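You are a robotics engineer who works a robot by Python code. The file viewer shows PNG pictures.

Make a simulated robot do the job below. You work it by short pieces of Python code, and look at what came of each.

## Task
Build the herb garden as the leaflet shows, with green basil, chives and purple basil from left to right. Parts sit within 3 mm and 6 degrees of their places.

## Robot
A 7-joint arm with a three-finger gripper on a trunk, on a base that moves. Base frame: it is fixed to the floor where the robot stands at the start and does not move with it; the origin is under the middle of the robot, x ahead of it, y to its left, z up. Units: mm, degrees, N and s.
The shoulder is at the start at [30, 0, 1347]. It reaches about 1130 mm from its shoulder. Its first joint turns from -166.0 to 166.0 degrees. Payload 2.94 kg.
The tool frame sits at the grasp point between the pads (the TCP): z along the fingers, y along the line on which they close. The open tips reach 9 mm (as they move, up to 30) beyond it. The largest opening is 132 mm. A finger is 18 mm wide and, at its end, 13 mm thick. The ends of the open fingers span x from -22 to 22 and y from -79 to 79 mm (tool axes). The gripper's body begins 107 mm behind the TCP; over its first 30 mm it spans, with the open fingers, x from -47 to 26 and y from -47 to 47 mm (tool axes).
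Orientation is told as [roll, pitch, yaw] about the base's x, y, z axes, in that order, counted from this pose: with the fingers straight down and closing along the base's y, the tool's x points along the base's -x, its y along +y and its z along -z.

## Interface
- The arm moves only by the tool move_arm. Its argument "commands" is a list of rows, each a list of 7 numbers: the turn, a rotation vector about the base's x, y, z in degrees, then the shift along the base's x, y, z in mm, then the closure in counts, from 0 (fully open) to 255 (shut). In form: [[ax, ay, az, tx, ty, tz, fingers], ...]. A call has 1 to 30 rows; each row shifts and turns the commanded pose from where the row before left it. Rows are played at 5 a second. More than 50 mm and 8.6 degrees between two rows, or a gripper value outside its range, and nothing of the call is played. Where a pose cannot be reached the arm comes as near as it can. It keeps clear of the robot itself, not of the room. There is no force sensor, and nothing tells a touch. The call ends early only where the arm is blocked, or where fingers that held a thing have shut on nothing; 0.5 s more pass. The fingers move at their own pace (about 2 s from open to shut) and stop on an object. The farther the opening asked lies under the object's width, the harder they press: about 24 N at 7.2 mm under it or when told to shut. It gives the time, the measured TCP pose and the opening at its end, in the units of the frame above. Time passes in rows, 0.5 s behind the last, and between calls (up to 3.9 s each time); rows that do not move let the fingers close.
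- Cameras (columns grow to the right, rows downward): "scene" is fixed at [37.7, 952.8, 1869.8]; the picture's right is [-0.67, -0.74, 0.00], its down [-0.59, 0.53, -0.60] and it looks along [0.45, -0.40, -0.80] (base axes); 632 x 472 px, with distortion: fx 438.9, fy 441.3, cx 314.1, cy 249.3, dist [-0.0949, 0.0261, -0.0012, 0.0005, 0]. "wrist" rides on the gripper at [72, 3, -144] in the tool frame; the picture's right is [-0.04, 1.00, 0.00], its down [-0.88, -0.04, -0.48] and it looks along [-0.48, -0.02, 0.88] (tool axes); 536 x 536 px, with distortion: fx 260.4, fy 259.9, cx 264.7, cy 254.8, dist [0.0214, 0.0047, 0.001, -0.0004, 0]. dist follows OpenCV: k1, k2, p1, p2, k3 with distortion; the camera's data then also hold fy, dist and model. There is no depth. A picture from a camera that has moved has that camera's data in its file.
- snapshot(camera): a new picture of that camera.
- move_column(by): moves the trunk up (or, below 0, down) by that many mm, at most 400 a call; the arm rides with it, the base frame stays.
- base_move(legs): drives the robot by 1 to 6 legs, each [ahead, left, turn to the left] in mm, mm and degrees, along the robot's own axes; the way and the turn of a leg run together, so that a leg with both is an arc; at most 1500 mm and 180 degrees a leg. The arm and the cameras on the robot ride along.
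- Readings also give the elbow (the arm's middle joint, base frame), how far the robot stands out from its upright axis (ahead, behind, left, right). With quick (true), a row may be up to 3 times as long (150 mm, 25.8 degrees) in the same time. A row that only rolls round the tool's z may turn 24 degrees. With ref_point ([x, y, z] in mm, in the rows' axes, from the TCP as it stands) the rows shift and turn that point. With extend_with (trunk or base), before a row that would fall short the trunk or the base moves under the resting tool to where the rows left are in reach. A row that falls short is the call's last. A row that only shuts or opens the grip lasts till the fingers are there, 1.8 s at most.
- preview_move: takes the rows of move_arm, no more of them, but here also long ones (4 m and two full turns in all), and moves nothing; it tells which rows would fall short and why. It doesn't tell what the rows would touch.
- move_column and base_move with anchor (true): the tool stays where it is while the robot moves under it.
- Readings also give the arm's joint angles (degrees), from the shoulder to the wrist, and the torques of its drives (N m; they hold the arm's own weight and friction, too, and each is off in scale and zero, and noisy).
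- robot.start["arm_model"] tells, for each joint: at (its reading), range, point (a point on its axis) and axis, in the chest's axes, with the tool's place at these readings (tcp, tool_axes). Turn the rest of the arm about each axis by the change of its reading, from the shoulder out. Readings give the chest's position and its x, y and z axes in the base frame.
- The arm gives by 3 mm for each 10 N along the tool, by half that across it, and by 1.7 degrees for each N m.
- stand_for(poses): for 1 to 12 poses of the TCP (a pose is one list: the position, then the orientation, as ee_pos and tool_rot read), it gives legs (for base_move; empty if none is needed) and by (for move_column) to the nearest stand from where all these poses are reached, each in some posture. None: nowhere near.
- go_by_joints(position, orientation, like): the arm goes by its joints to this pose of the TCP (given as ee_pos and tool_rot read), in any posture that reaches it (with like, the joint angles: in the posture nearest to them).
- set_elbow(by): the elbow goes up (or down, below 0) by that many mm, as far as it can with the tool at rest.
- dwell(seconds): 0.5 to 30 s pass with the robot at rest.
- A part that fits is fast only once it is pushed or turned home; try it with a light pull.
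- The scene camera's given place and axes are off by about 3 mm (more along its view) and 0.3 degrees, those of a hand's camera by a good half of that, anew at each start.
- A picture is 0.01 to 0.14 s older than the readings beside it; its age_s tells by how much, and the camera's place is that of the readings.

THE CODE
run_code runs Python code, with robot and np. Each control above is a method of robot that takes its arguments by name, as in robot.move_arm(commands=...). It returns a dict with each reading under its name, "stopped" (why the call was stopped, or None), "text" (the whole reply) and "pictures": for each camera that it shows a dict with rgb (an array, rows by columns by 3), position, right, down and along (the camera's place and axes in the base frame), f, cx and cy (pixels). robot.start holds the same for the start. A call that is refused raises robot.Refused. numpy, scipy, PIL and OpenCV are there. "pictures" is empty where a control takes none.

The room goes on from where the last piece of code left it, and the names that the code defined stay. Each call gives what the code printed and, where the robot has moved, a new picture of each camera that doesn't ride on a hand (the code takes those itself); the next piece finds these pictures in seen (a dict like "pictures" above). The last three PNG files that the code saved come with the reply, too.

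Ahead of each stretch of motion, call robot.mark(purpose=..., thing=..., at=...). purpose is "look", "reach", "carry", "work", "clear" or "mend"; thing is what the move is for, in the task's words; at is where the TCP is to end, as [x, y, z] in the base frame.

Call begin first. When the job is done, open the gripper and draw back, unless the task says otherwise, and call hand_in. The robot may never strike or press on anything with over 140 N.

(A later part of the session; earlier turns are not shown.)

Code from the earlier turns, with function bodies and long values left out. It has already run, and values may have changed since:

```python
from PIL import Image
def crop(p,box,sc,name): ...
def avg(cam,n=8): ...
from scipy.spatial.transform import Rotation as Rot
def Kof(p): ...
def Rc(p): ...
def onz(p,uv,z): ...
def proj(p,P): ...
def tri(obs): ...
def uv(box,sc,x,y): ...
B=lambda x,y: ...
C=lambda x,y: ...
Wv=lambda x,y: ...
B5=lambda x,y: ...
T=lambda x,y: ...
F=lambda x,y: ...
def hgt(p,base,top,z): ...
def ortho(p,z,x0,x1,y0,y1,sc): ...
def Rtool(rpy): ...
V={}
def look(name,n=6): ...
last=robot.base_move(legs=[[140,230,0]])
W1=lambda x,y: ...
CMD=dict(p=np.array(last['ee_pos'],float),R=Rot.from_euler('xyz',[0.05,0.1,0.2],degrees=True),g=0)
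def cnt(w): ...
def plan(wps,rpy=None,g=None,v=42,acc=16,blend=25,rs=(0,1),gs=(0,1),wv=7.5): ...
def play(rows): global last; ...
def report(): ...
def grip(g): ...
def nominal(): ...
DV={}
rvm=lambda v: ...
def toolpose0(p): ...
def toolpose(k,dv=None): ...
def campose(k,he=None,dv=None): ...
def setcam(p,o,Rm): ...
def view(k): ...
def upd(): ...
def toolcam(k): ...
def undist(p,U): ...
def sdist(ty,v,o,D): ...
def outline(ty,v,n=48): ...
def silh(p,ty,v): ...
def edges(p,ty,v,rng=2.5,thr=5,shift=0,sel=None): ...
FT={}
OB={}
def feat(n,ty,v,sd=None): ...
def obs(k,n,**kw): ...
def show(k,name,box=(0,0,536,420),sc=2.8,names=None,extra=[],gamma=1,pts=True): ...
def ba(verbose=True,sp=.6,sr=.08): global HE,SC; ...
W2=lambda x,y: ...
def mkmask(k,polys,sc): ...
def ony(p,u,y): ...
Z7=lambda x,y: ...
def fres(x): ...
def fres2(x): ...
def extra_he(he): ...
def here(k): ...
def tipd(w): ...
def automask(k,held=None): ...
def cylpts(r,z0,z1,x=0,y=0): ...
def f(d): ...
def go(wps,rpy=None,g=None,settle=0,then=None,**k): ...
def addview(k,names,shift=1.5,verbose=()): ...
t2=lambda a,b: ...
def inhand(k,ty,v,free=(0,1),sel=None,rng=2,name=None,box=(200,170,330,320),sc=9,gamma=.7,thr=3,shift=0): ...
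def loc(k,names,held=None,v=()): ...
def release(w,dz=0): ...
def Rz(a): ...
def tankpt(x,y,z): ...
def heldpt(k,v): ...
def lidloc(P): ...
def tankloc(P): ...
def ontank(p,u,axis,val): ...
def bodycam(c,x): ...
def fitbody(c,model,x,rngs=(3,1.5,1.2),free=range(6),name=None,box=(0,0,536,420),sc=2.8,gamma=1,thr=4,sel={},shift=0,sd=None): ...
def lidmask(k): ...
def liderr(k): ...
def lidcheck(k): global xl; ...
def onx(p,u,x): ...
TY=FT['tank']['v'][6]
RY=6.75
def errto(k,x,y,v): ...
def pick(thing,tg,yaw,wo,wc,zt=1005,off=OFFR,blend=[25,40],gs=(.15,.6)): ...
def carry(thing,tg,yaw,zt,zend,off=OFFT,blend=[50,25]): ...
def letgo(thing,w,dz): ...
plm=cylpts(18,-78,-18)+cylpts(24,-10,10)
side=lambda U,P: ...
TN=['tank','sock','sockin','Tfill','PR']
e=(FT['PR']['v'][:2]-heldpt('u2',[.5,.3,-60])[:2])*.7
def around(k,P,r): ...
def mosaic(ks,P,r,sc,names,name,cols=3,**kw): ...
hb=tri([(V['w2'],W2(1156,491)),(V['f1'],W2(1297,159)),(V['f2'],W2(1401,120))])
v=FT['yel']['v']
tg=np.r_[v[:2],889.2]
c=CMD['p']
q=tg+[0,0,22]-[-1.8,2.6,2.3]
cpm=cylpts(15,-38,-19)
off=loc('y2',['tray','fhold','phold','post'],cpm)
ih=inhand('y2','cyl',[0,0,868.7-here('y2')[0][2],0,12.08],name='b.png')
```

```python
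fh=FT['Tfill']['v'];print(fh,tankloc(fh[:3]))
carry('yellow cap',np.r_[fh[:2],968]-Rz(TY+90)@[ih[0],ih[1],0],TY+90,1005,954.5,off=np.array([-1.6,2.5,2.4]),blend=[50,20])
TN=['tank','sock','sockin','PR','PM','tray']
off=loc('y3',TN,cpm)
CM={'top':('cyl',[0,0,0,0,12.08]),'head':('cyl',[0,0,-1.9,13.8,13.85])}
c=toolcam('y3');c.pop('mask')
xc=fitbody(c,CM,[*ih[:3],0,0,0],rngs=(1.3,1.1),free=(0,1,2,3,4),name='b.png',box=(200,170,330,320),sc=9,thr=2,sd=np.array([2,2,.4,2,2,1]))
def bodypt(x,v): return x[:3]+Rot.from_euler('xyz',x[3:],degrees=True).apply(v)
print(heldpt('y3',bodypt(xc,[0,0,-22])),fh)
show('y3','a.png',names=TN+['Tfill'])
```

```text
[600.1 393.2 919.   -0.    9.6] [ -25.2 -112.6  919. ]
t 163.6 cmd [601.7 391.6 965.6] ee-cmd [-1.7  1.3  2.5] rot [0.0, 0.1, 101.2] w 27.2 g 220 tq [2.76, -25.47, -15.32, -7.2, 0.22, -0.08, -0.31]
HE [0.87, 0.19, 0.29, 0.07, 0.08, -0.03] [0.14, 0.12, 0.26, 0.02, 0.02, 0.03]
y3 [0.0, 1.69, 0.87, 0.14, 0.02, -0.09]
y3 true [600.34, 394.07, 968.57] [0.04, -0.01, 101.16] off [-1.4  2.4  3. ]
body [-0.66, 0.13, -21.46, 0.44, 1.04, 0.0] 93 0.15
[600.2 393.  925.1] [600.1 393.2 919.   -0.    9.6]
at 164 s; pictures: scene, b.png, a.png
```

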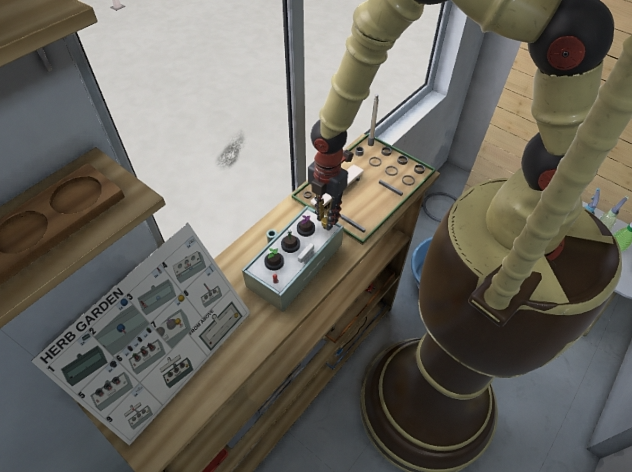

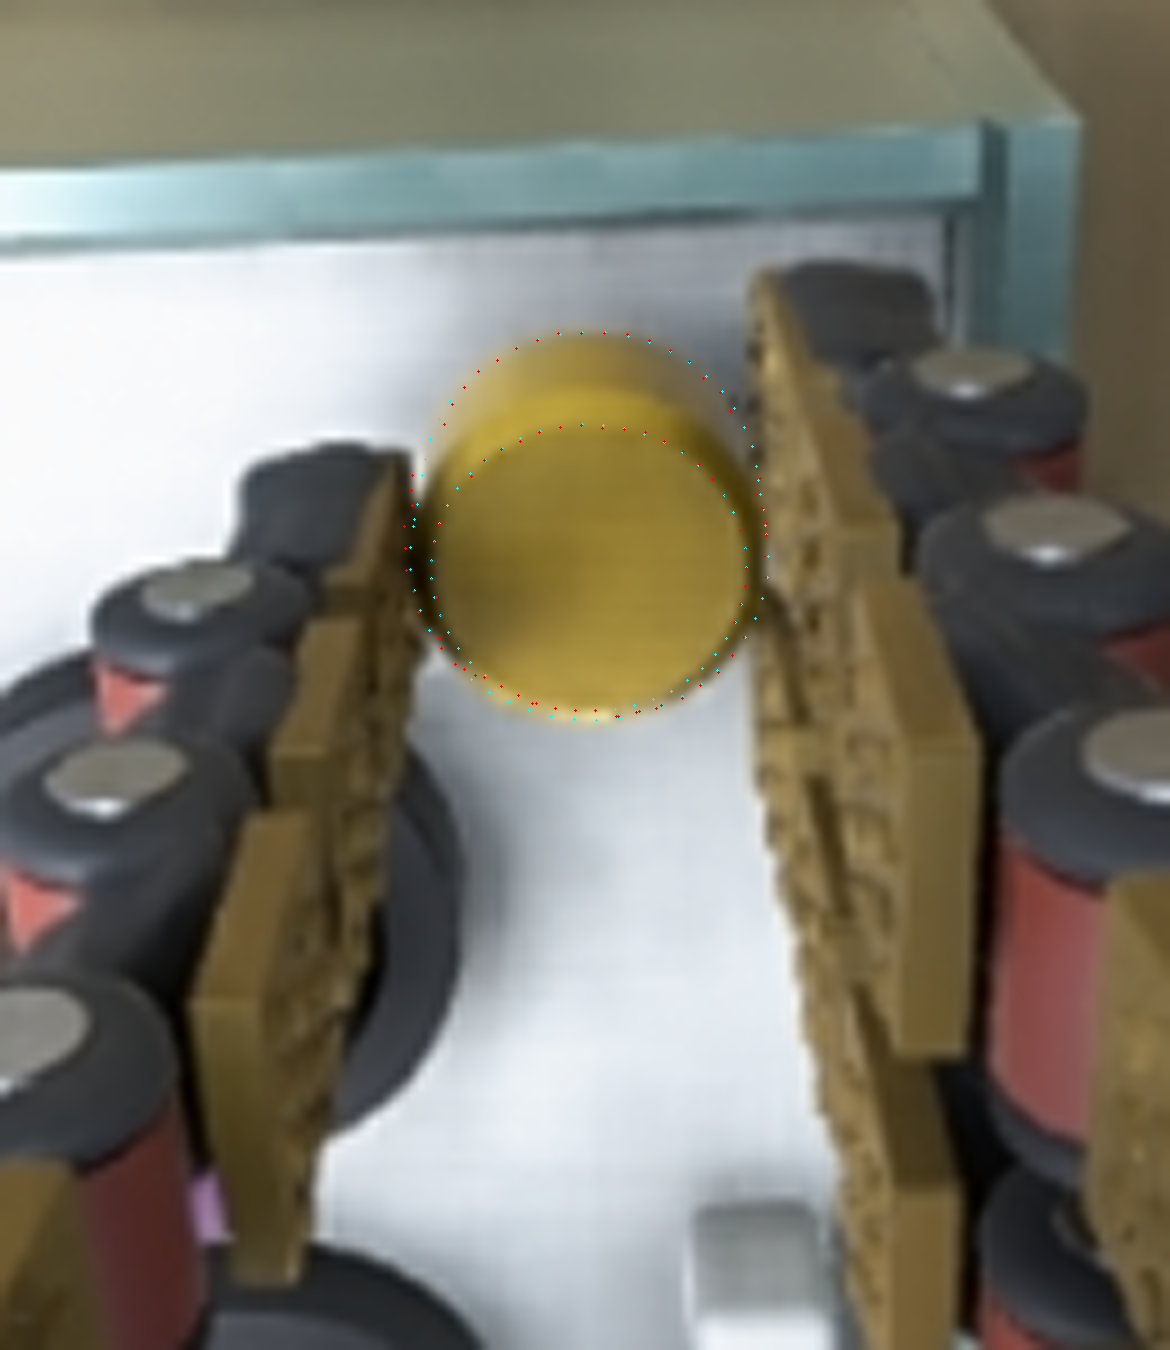

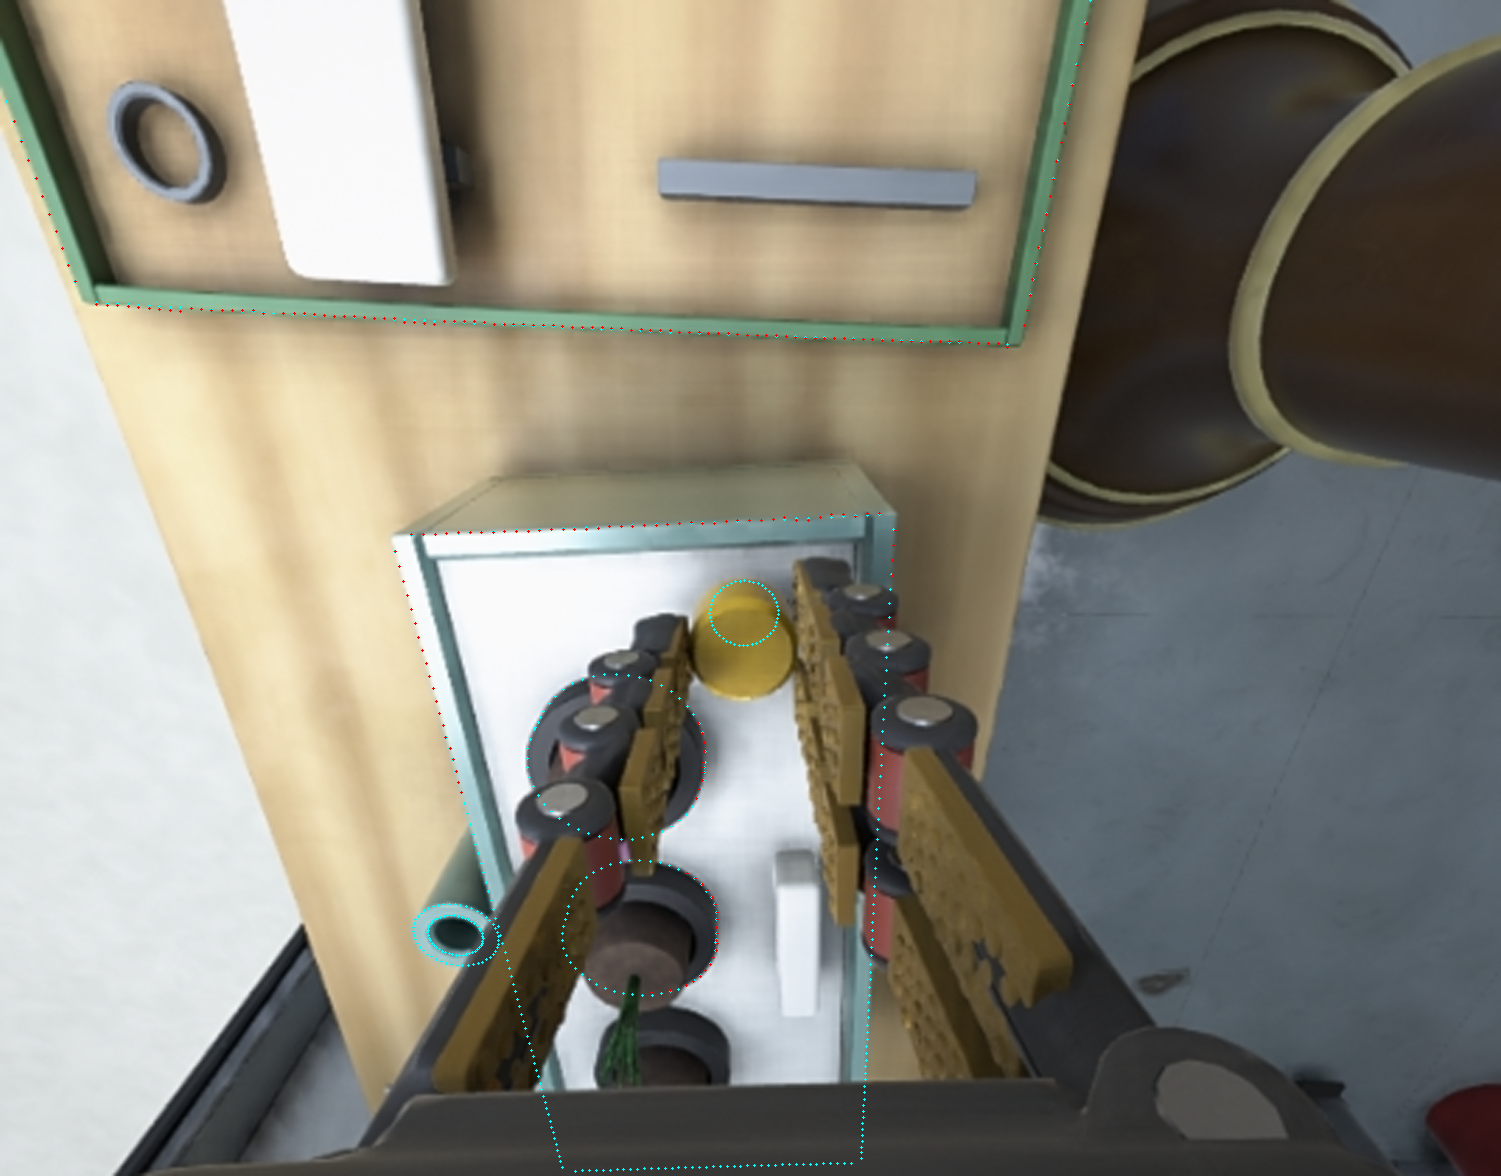

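```python
for key in [('y3','tray'),('y1','phold'),('y2','phold'),('y2','tray'),('y1','tray'),('y1','post'),('y2','post')]:OB.pop(key,None)
ba(False);TN=['tank','sock','sockin','PR','PM'];addview('y3',TN,verbose=['Tfill']);fh=FT['Tfill']['v']
off=here('y3')[0]-CMD['p'];e=fh[:2]-heldpt('y3',bodypt(xc,[0,0,-20]))[:2];print(off,e)
assert np.linalg.norm(e)<1.5
robot.mark(purpose='work',thing='yellow cap',at=[fh[0],fh[1],955])
c=CMD['p'];e*=.7
go([c+[*e,-2],np.r_[c[:2]+e,955.3-4-2.3]],v=4,acc=3,blend=1,settle=1)
off=loc('y4',TN,cpm)
c=toolcam('y4');c.pop('mask')
xc2=fitbody(c,CM,xc,rngs=(1.3,1.1),free=(0,1,2,3,4),name='b.png',box=(200,170,330,320),sc=9,thr=2,sd=np.array([.3,2,3,2,2,1]))
print(heldpt('y4',xc2[:3]),fh)
show('y4','a.png',names=TN+['Tfill'])
```

```text
HE [0.95, 0.15, 0.58, 0.06, 0.06, -0.03] [0.14, 0.12, 0.38, 0.02, 0.02, 0.03]
y3 [-0.04, 1.46, 1.08, 0.07, -0.01, -0.1]
Tfill [600.12, 393.16, 918.59, -0.0, 9.59] se [0.1 0.2 0.4] {'p3': 0.1, 'p4': 0.14, 'p6': 0.14, 'p7': 0.13, 'p9': 0.09, 'c2': 0.12, 'c3': 0.14, 'u2': 0.14, 'u3': 0.11}
[-1.4  2.2  3.2] [-0.1  0.4]
t 165.1 cmd [601.6 391.9 949. ] ee-cmd [-2.   3.4  9.2] rot [0.0, 0.0, 101.2] w 27.2 g 220 tq [1.76, -20.43, -11.98, -5.66, 0.18, -0.23, -0.22]
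HE [0.94, 0.16, 0.59, 0.06, 0.06, -0.03] [0.14, 0.12, 0.38, 0.02, 0.02, 0.03]
y4 [-0.36, -0.59, -0.2, 0.02, 0.02, -0.14]
y4 true [599.78, 394.13, 956.91] [0.03, 0.05, 101.1] off [-1.9  2.2  7.9]
body [-0.77, 0.18, -21.39, -0.02, 1.29, 0.0] 93 0.12
[599.7 393.3 935.5] [600.1 393.2 918.6  -0.    9.6]
at 165 s; pictures: scene, b.png, a.png
```

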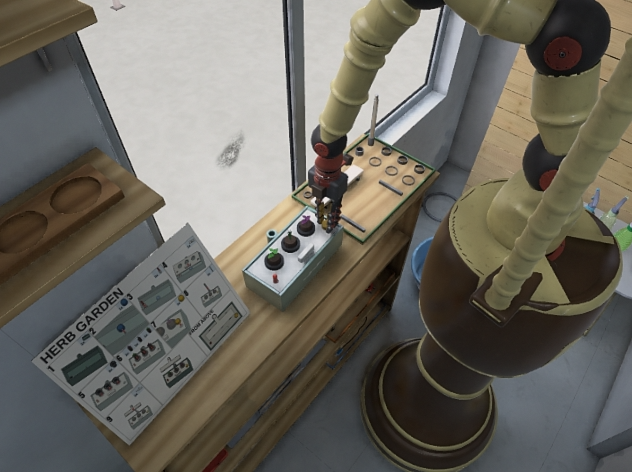

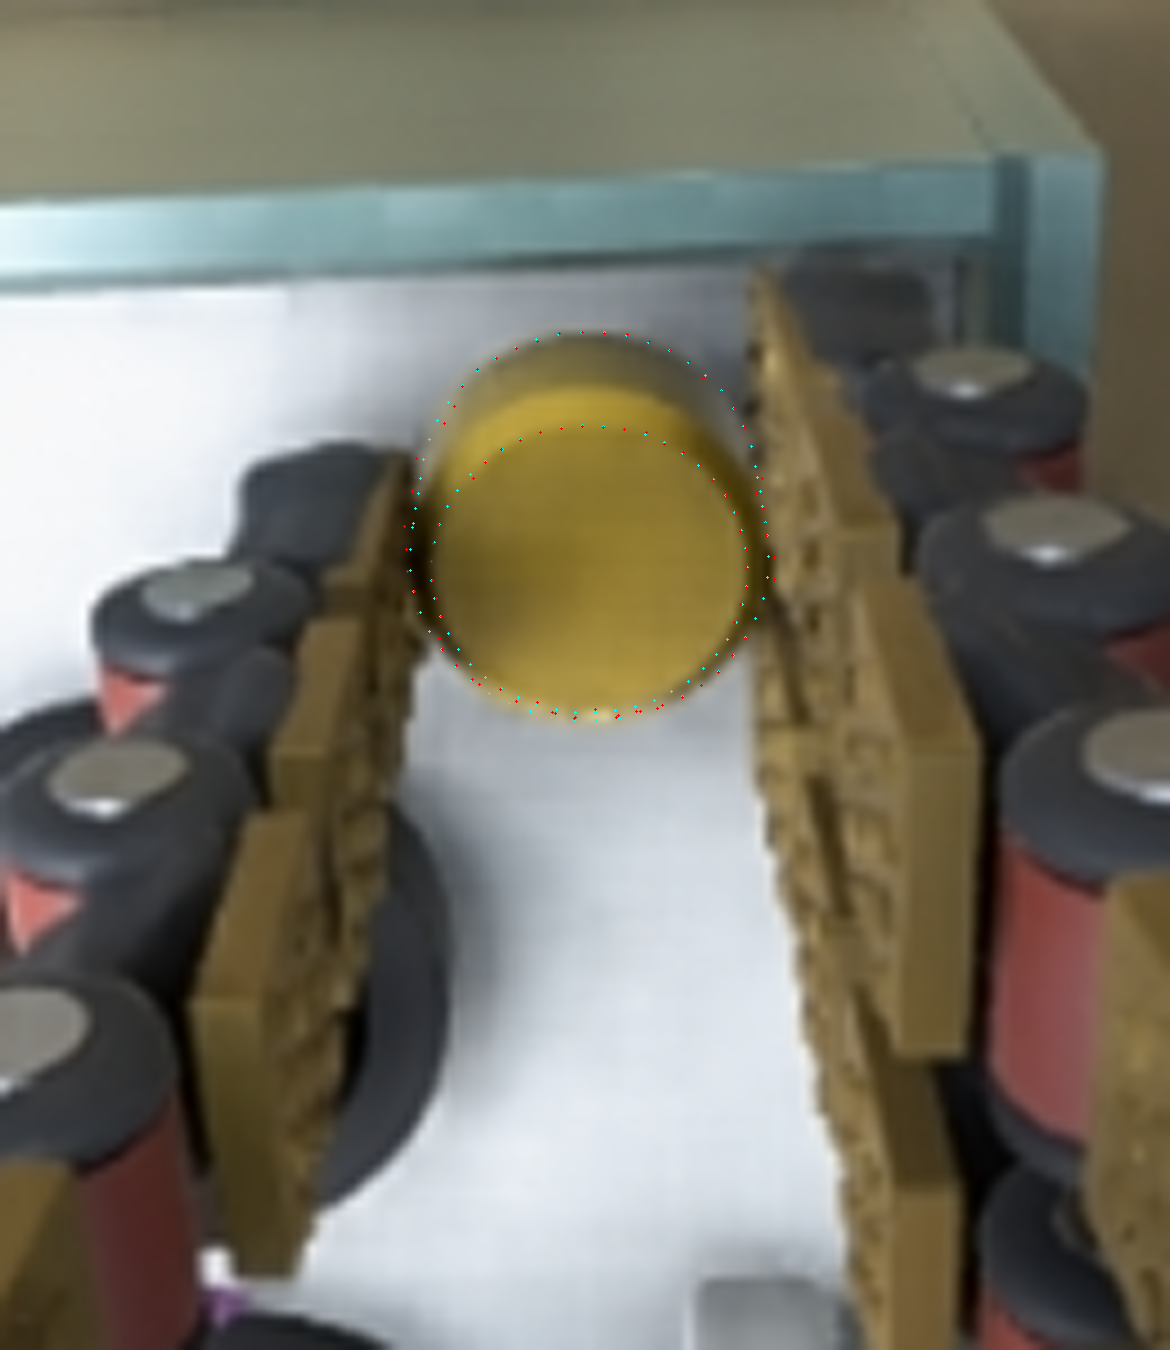

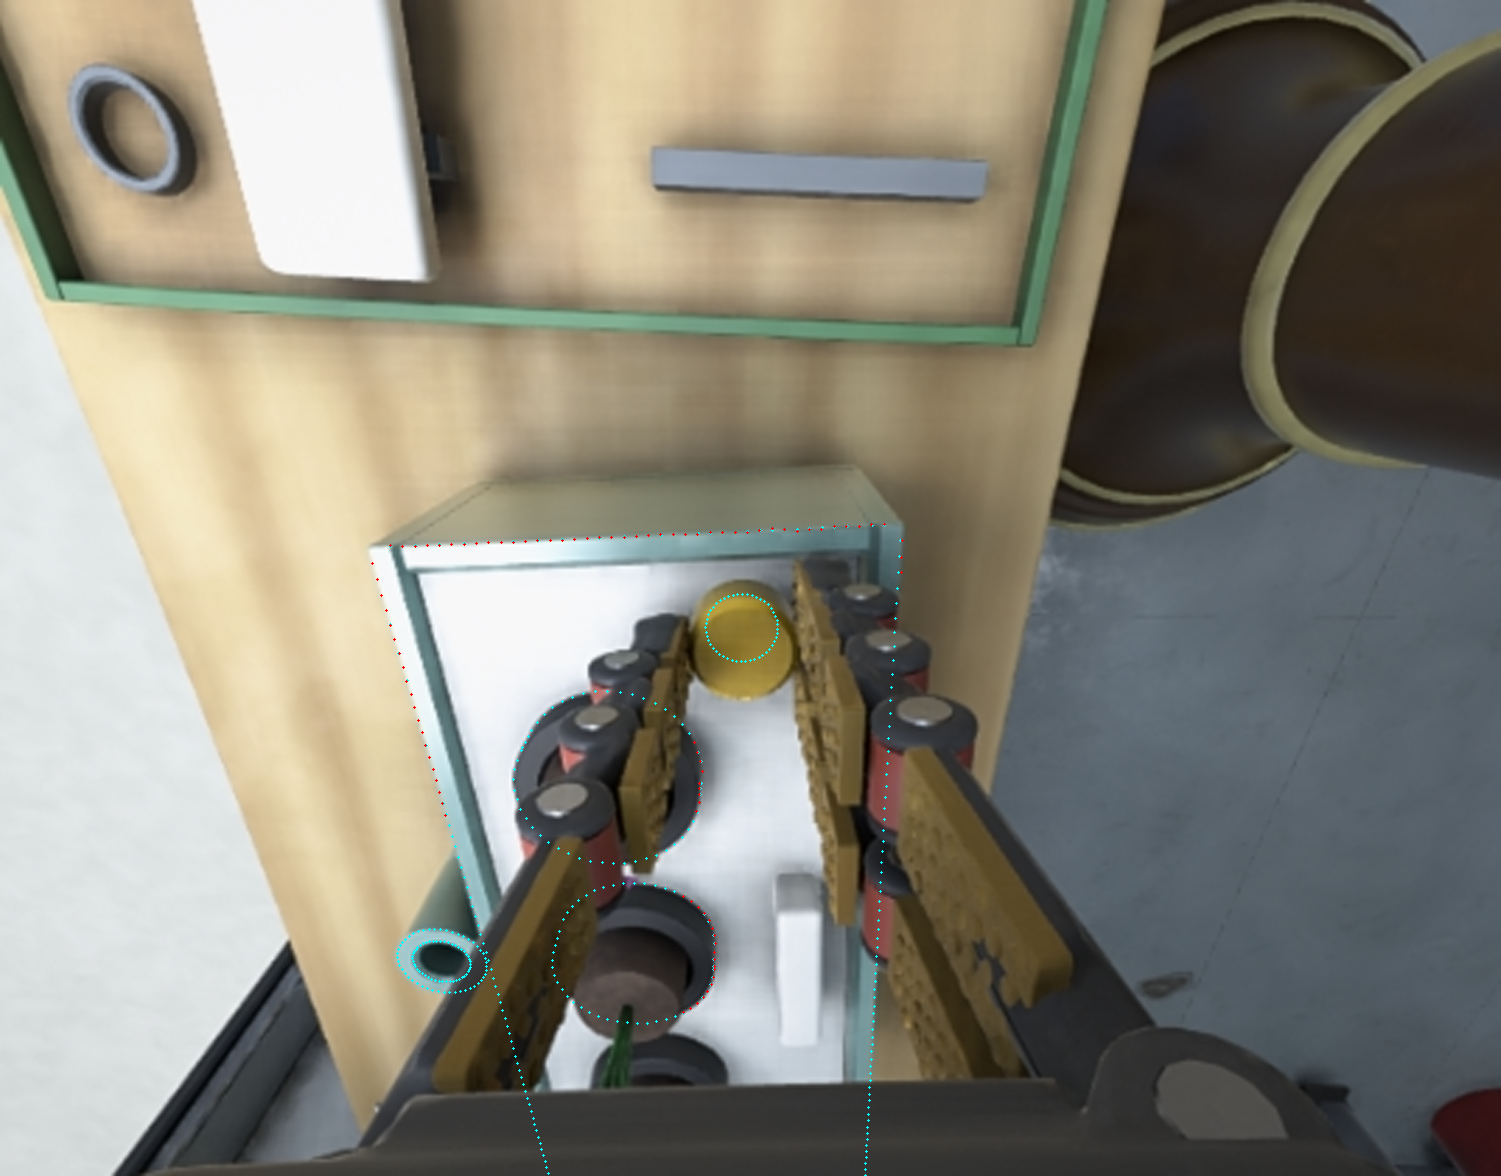

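```python
go([np.r_[CMD['p'][:2],956.9+1.3-2.2]],v=3,acc=2,settle=2)
off=loc('y5',TN,cpm)
c=toolcam('y5');c.pop('mask')
xc3=fitbody(c,CM,xc,rngs=(1.3,1.1),free=(0,1,2,3,4),thr=2,sd=np.array([.3,2,3,2,2,1]))
print(heldpt('y5',xc3[:3]))
d=np.clip(128+4*(V['y5']['rgbf']-V['y4']['rgbf']),0,255).astype(np.uint8);crop(d,(100,140,380,400),5,'a.png')
```

```text
t 166.5 cmd [601.6 391.9 956. ] ee-cmd [-1.7  1.9  2.2] rot [0.0, 0.1, 101.2] w 27.2 g 220 tq [1.34, -26.53, -16.64, -7.28, 0.36, 0.03, -0.19]
HE [0.92, 0.17, 0.59, 0.06, 0.06, -0.03] [0.14, 0.12, 0.37, 0.02, 0.02, 0.03]
y5 [-0.82, 0.38, 0.03, -0.03, -0.02, -0.05]
y5 true [599.85, 394.06, 958.27] [0.02, 0.17, 101.16] off [-1.8  2.1  2.3]
body [-0.74, 0.19, -21.51, -0.25, 1.2, 0.0] 92 0.11
[599.8 393.2 936.8]
at 167 s; pictures: scene, a.png
```

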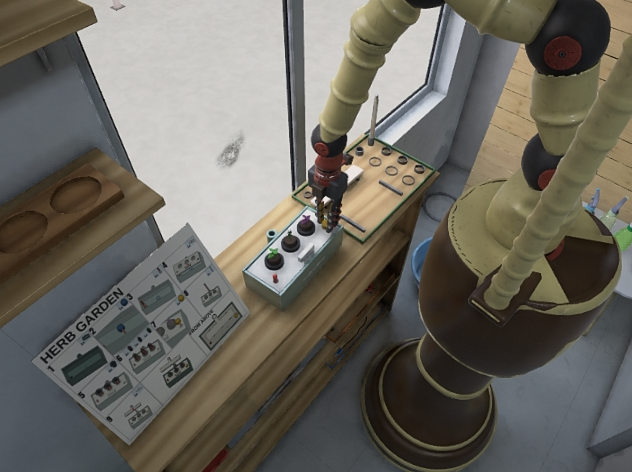

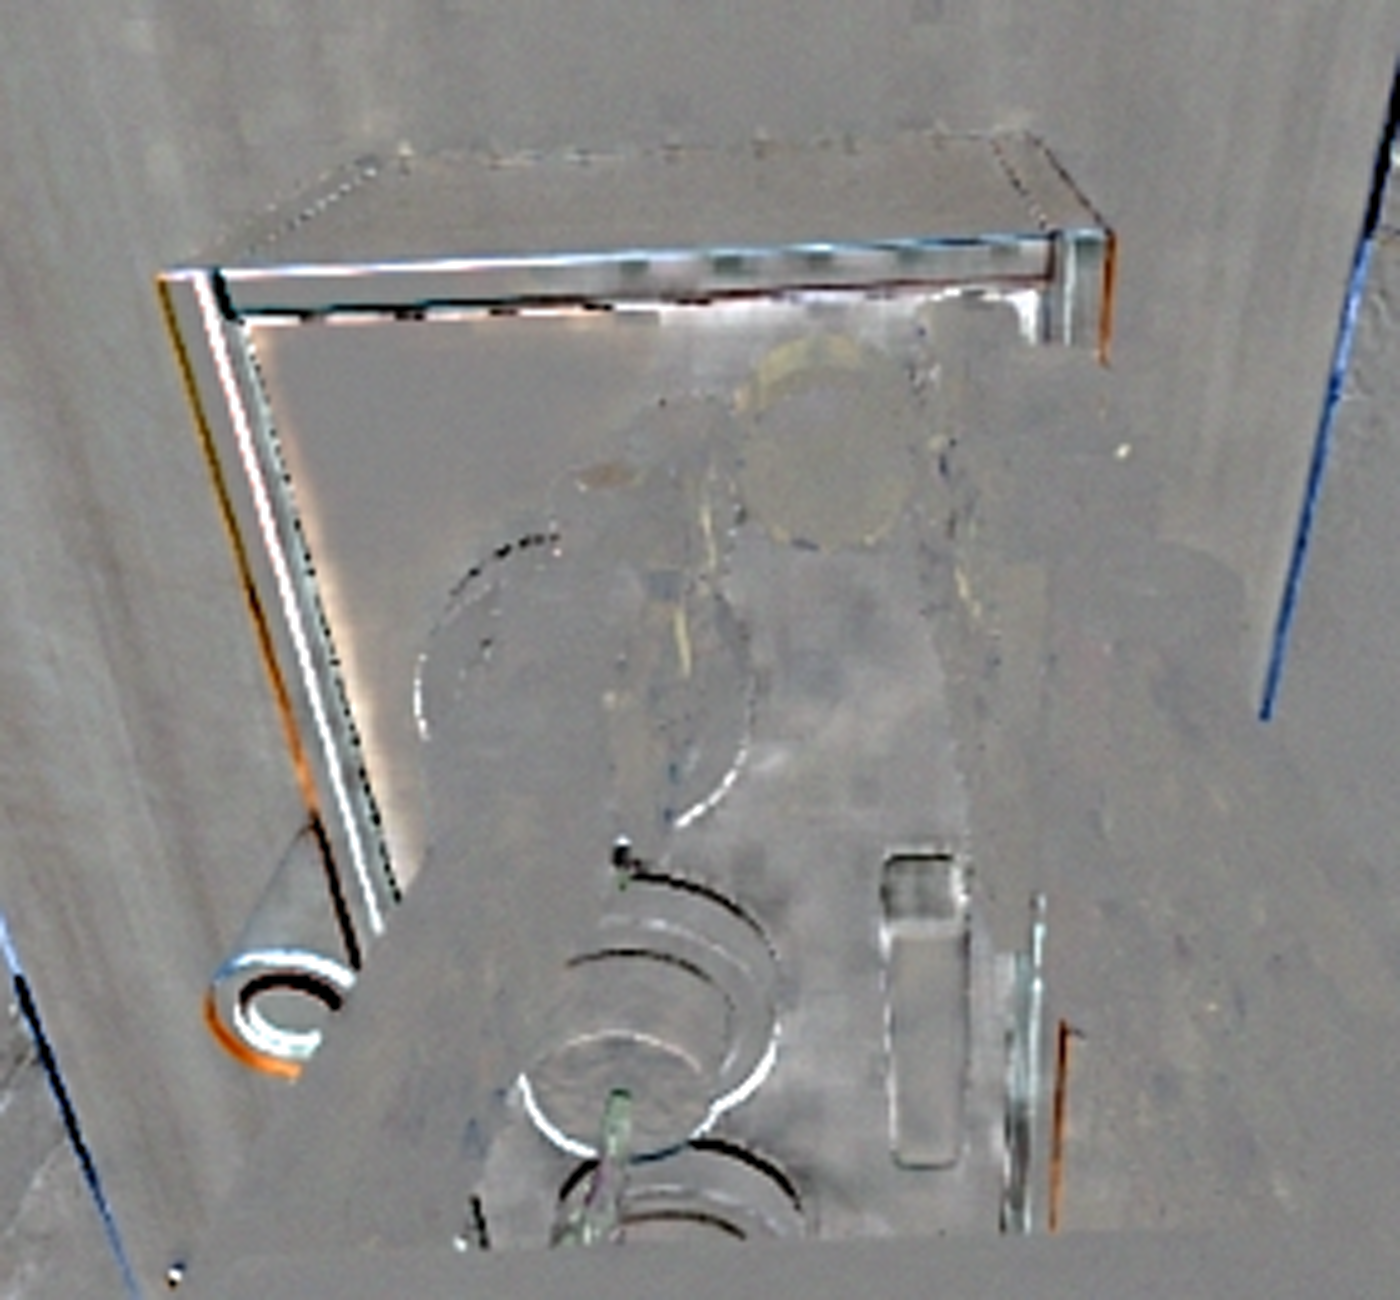

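```python
robot.mark(purpose='clear',thing='yellow cap',at=[600,394,1010])
play([[0,0,0,0,0,-2,CMD['g']]]);CMD['p']=CMD['p']+[0,0,-2] if False else CMD['p']+[0,0,-2]
release(33,0)
v=FT['post']['v'];print(v,FT['phold']['v']);tg=np.r_[v[:2],1098];robot.mark(purpose='reach',thing='post',at=[v[0],v[1],975]);c=CMD['p'];q=tg-[-1.6,2.4,1.8]
go([[c[0],c[1],1040],[q[0],q[1],1125],q],[0,0,RY+90],g=cnt(33),rs=(.2,.7),blend=[25,25],acc=10,settle=2)
off=loc('o1',['fhold','post'],v=['post'])
show('o1','a.png',names=['fhold','phold','post','tray'],gamma=1);show('o1','b.png',(225,150,305,260),12,names=[],gamma=1.3)
crop(V['o1']['scene'],(235,190,350,315),9,'c.png')
```

```text
t 167.7 cmd [601.6 391.9 954. ] ee-cmd [-2.3  3.5  3.4] rot [0.1, 0.1, 101.2] w 33.2 g 191 tq [1.52, -25.94, -16.62, -7.46, 0.18, 0.02, -0.22]
[ 815.2  -28.9 1020.   130.     7.9] [815.3 -28.9 879.5  34.4  11.4]
t 172.5 cmd [ 816.8  -31.3 1096.2] ee-cmd [-3.7  4.1  3.3] rot [0.1, 0.1, 97.0] w 33.2 g 191 tq [1.81, -35.61, -21.91, -13.2, 0.34, 0.04, -0.3]
HE [0.92, 0.15, 0.57, 0.06, 0.06, -0.03] [0.14, 0.12, 0.37, 0.02, 0.02, 0.03]
o1 [0.01, 0.88, 0.41, 0.08, 0.04, 0.02]
post [815.21, -28.94, 1019.99, 130.01, 7.87] se [0.2 0.2 0.1] {'w1': 0.21, 'w2': 0.15, 'w3': 0.12, 'f2': 0.14, 'p5': 0.01, 'S': 0.12, 'g1': 0.09, 'g2': 0.08, 'o1': 0.28}
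o1 true [813.44, -26.19, 1098.95] [0.18, 0.01, 97.05] off [-3.4  5.1  2.8]
at 173 s; pictures: scene, a.png, b.png, c.png
```

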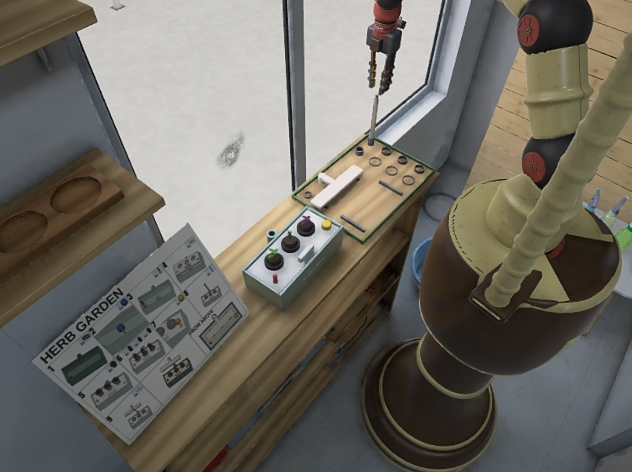

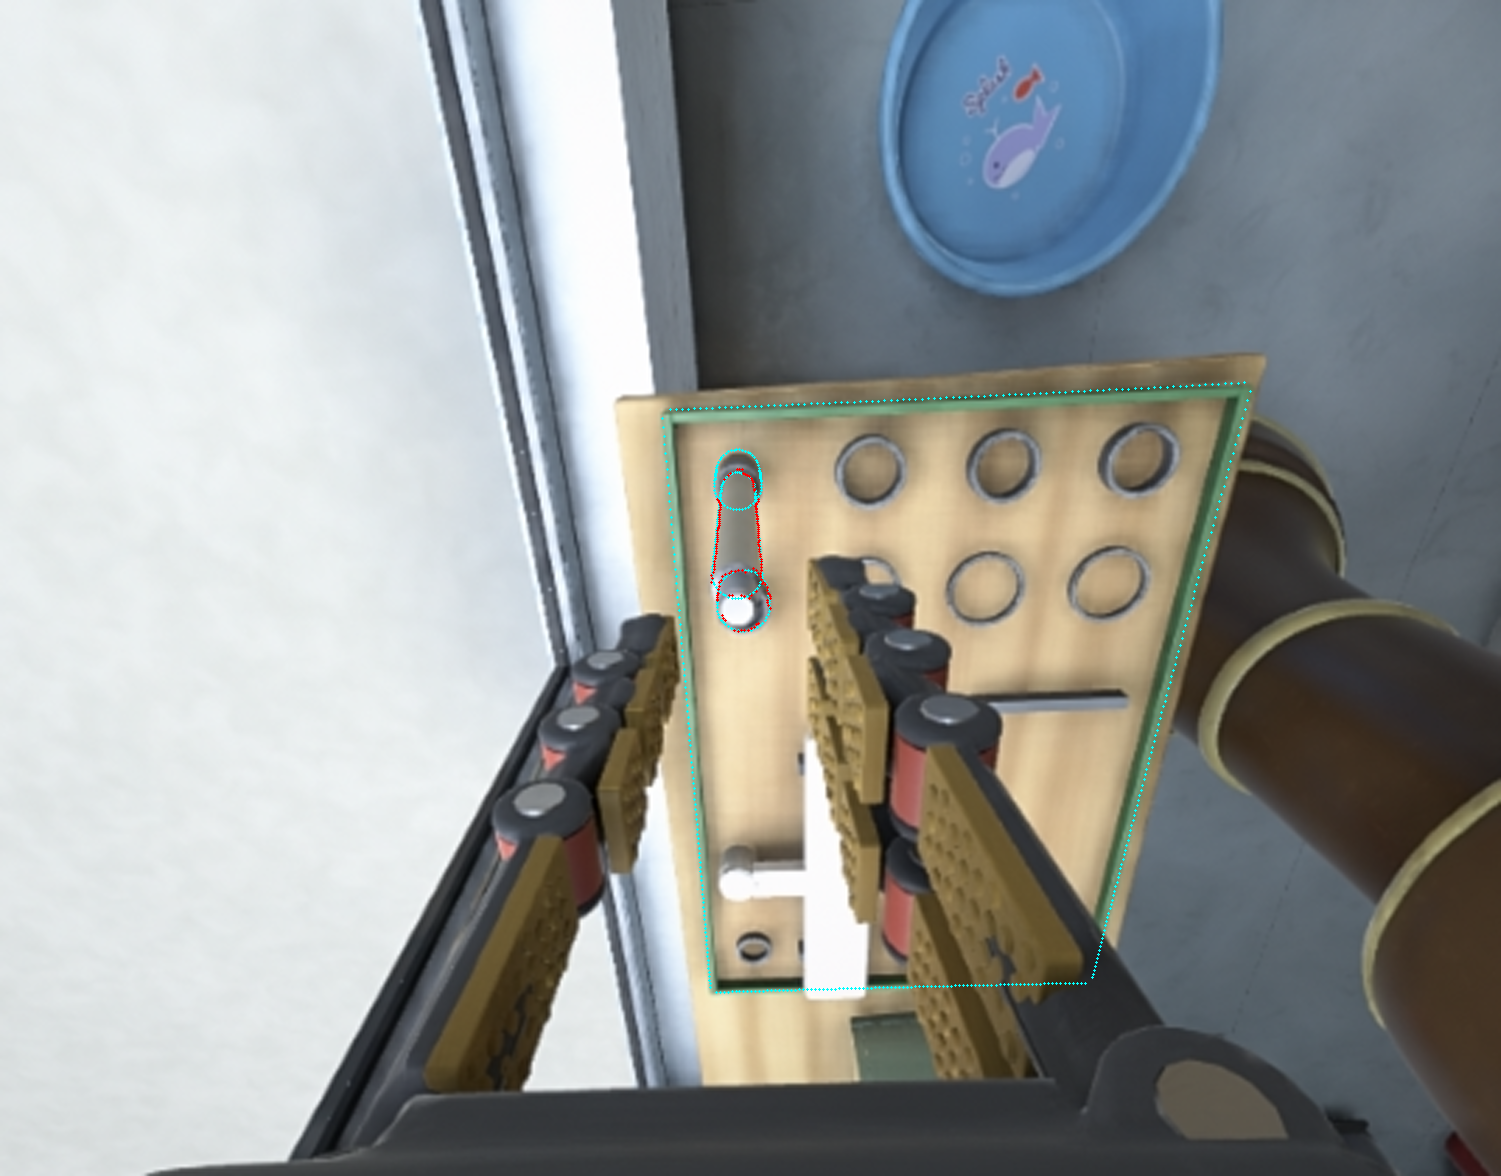

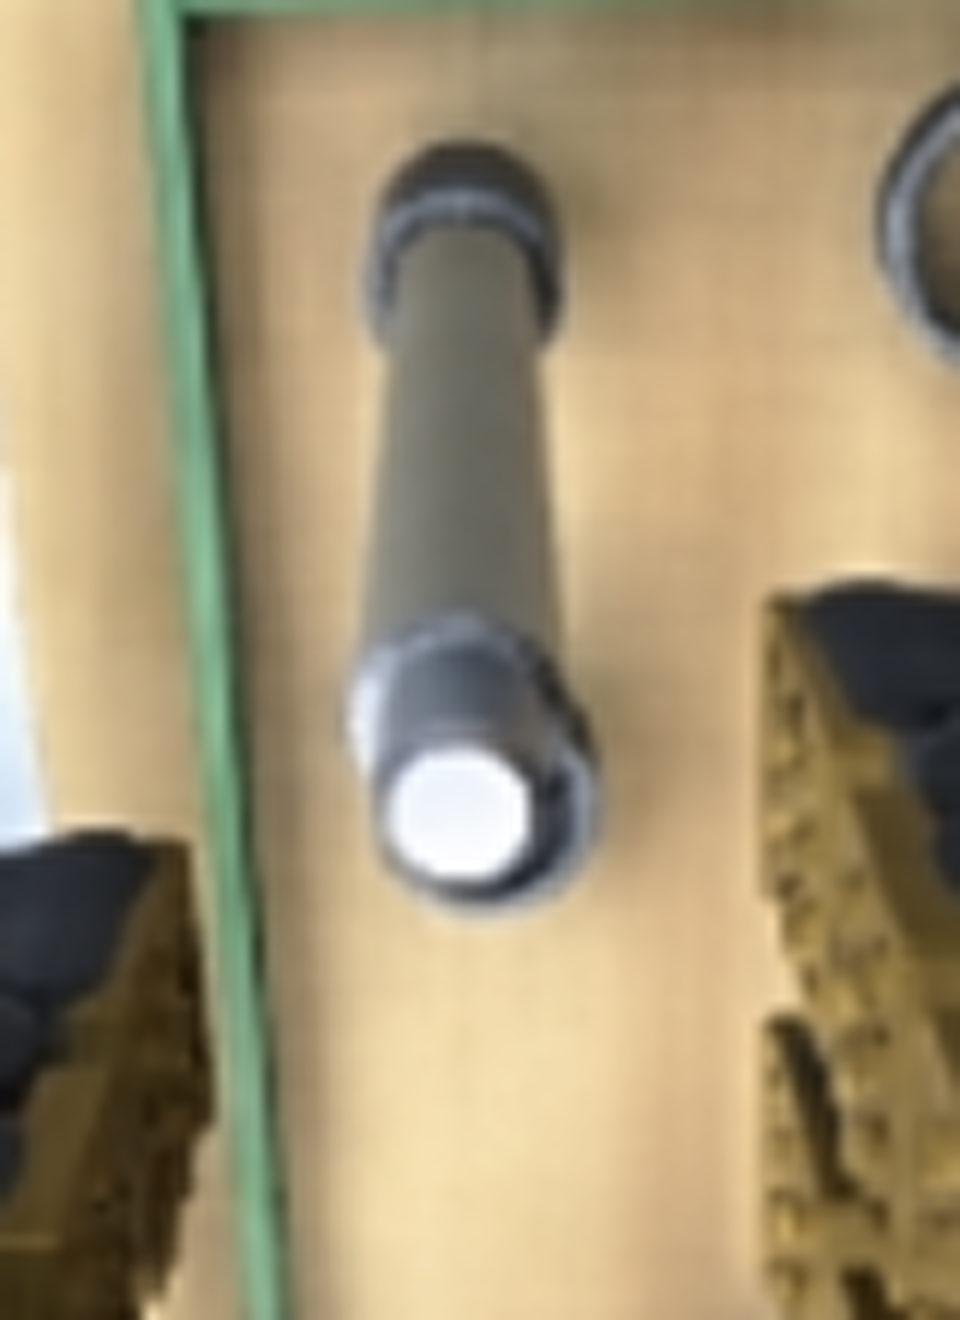

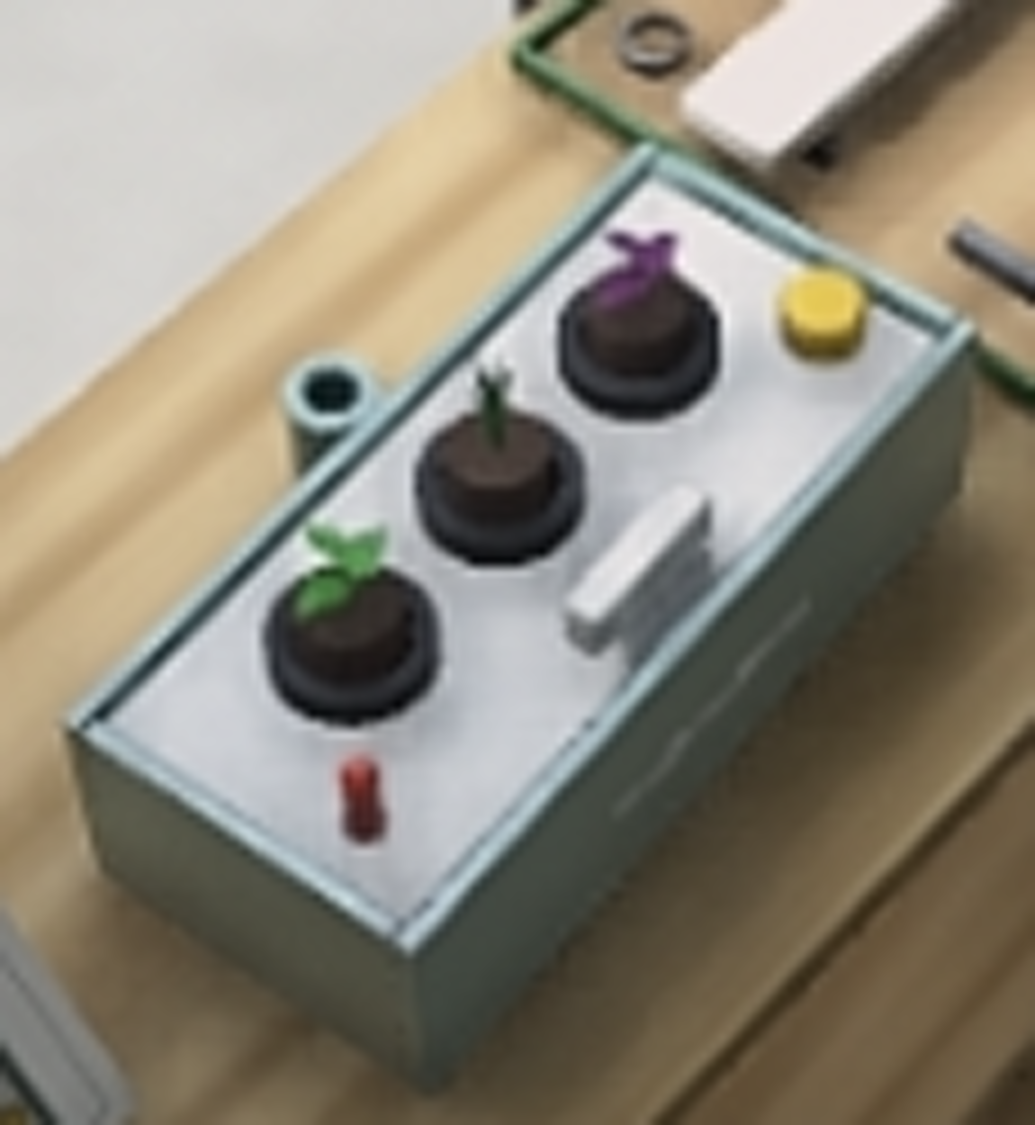

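```python
OB.pop(('o1','fhold'),None);OB.pop(('o1','post'),None);DV['o1']=np.zeros(6);upd()
addview('o1',['tray']);obs('o1','post',rng=1.3,sel=lambda U,P:(P[:,2]>893)&(P[:,2]<1005))
pv=FT['post']['v']
feat('pintop','cyl',[*pv[:2],1045.5,0,4.7]);feat('pin','cyl',[*pv[:2],1044,14,6],[50,50,50,.1,5]);feat('shoulder','cyl',[*pv[:2],1026,0,7.9],[50,50,50,1e-3,.2])
for it in range(3):
    for k in('w1','o1'):
        obs(k,'pintop',rng=1.2,shift=2 if it==0 else 0)
    obs('w1','pin',rng=1.2,sel=lambda U,P:P[:,2]>1031)
    ba(False if it<2 else ['o1','post','pin','pintop'])
show('o1','a.png',(225,150,305,260),12,names=['pintop','pin','shoulder'],gamma=1.3);show('w1','b.png',(235,320,280,370),20,names=['pintop','pin','shoulder'])
sk=tankpt(80,0,924.2);p=V['g4'];print(tankloc(FT['sock']['v'][:3]),tankloc(FT['sockin']['v'][:3]))
show('g3','c.png',(155,95,210,150),20,names=[],extra=[(silh(V['g3'],'hole',[*sk[:2],z,0,8.2])[0],cl) for z,cl in((923,(255,0,0)),(894.2,(255,255,0)),(884.2,(0,255,0)),(874.2,(255,0,255)))],gamma=.7)
print(here('o1')[0]-CMD['p'])
```

```text
HE [0.91, 0.18, 0.59, 0.06, 0.06, -0.04] [0.14, 0.12, 0.37, 0.02, 0.02, 0.03]
o1 [-0.37, -0.28, -0.45, -0.03, 0.0, 0.01]
HE [0.91, 0.14, 0.61, 0.05, 0.06, -0.03] [0.14, 0.12, 0.38, 0.02, 0.02, 0.03]
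o1 [0.21, -0.05, -0.2, -0.06, 0.05, 0.05]
pin [778.09, -26.11, 1078.89, 14.0, 4.85] se [8.  0.7 7.3] {'w1': 0.1}
pintop [815.09, -28.68, 1047.73, -0.0, 4.56] se [0.2 0.2 0.5] {'w1': 0.11, 'o1': 0.1}
post [815.17, -28.87, 1020.0, 130.0, 7.87] se [0.2 0.2 0.1] {'w1': 0.22, 'w2': 0.15, 'w3': 0.11, 'f2': 0.13, 'p5': 0.01, 'S': 0.12, 'g1': 0.09, 'g2': 0.09, 'o1': 0.13}
[ 80.2  -0.1 923.6] [ 80.5   0.1 923.4]
[-3.2  4.1  2.1]
at 173 s; pictures: a.png, b.png, c.png
```

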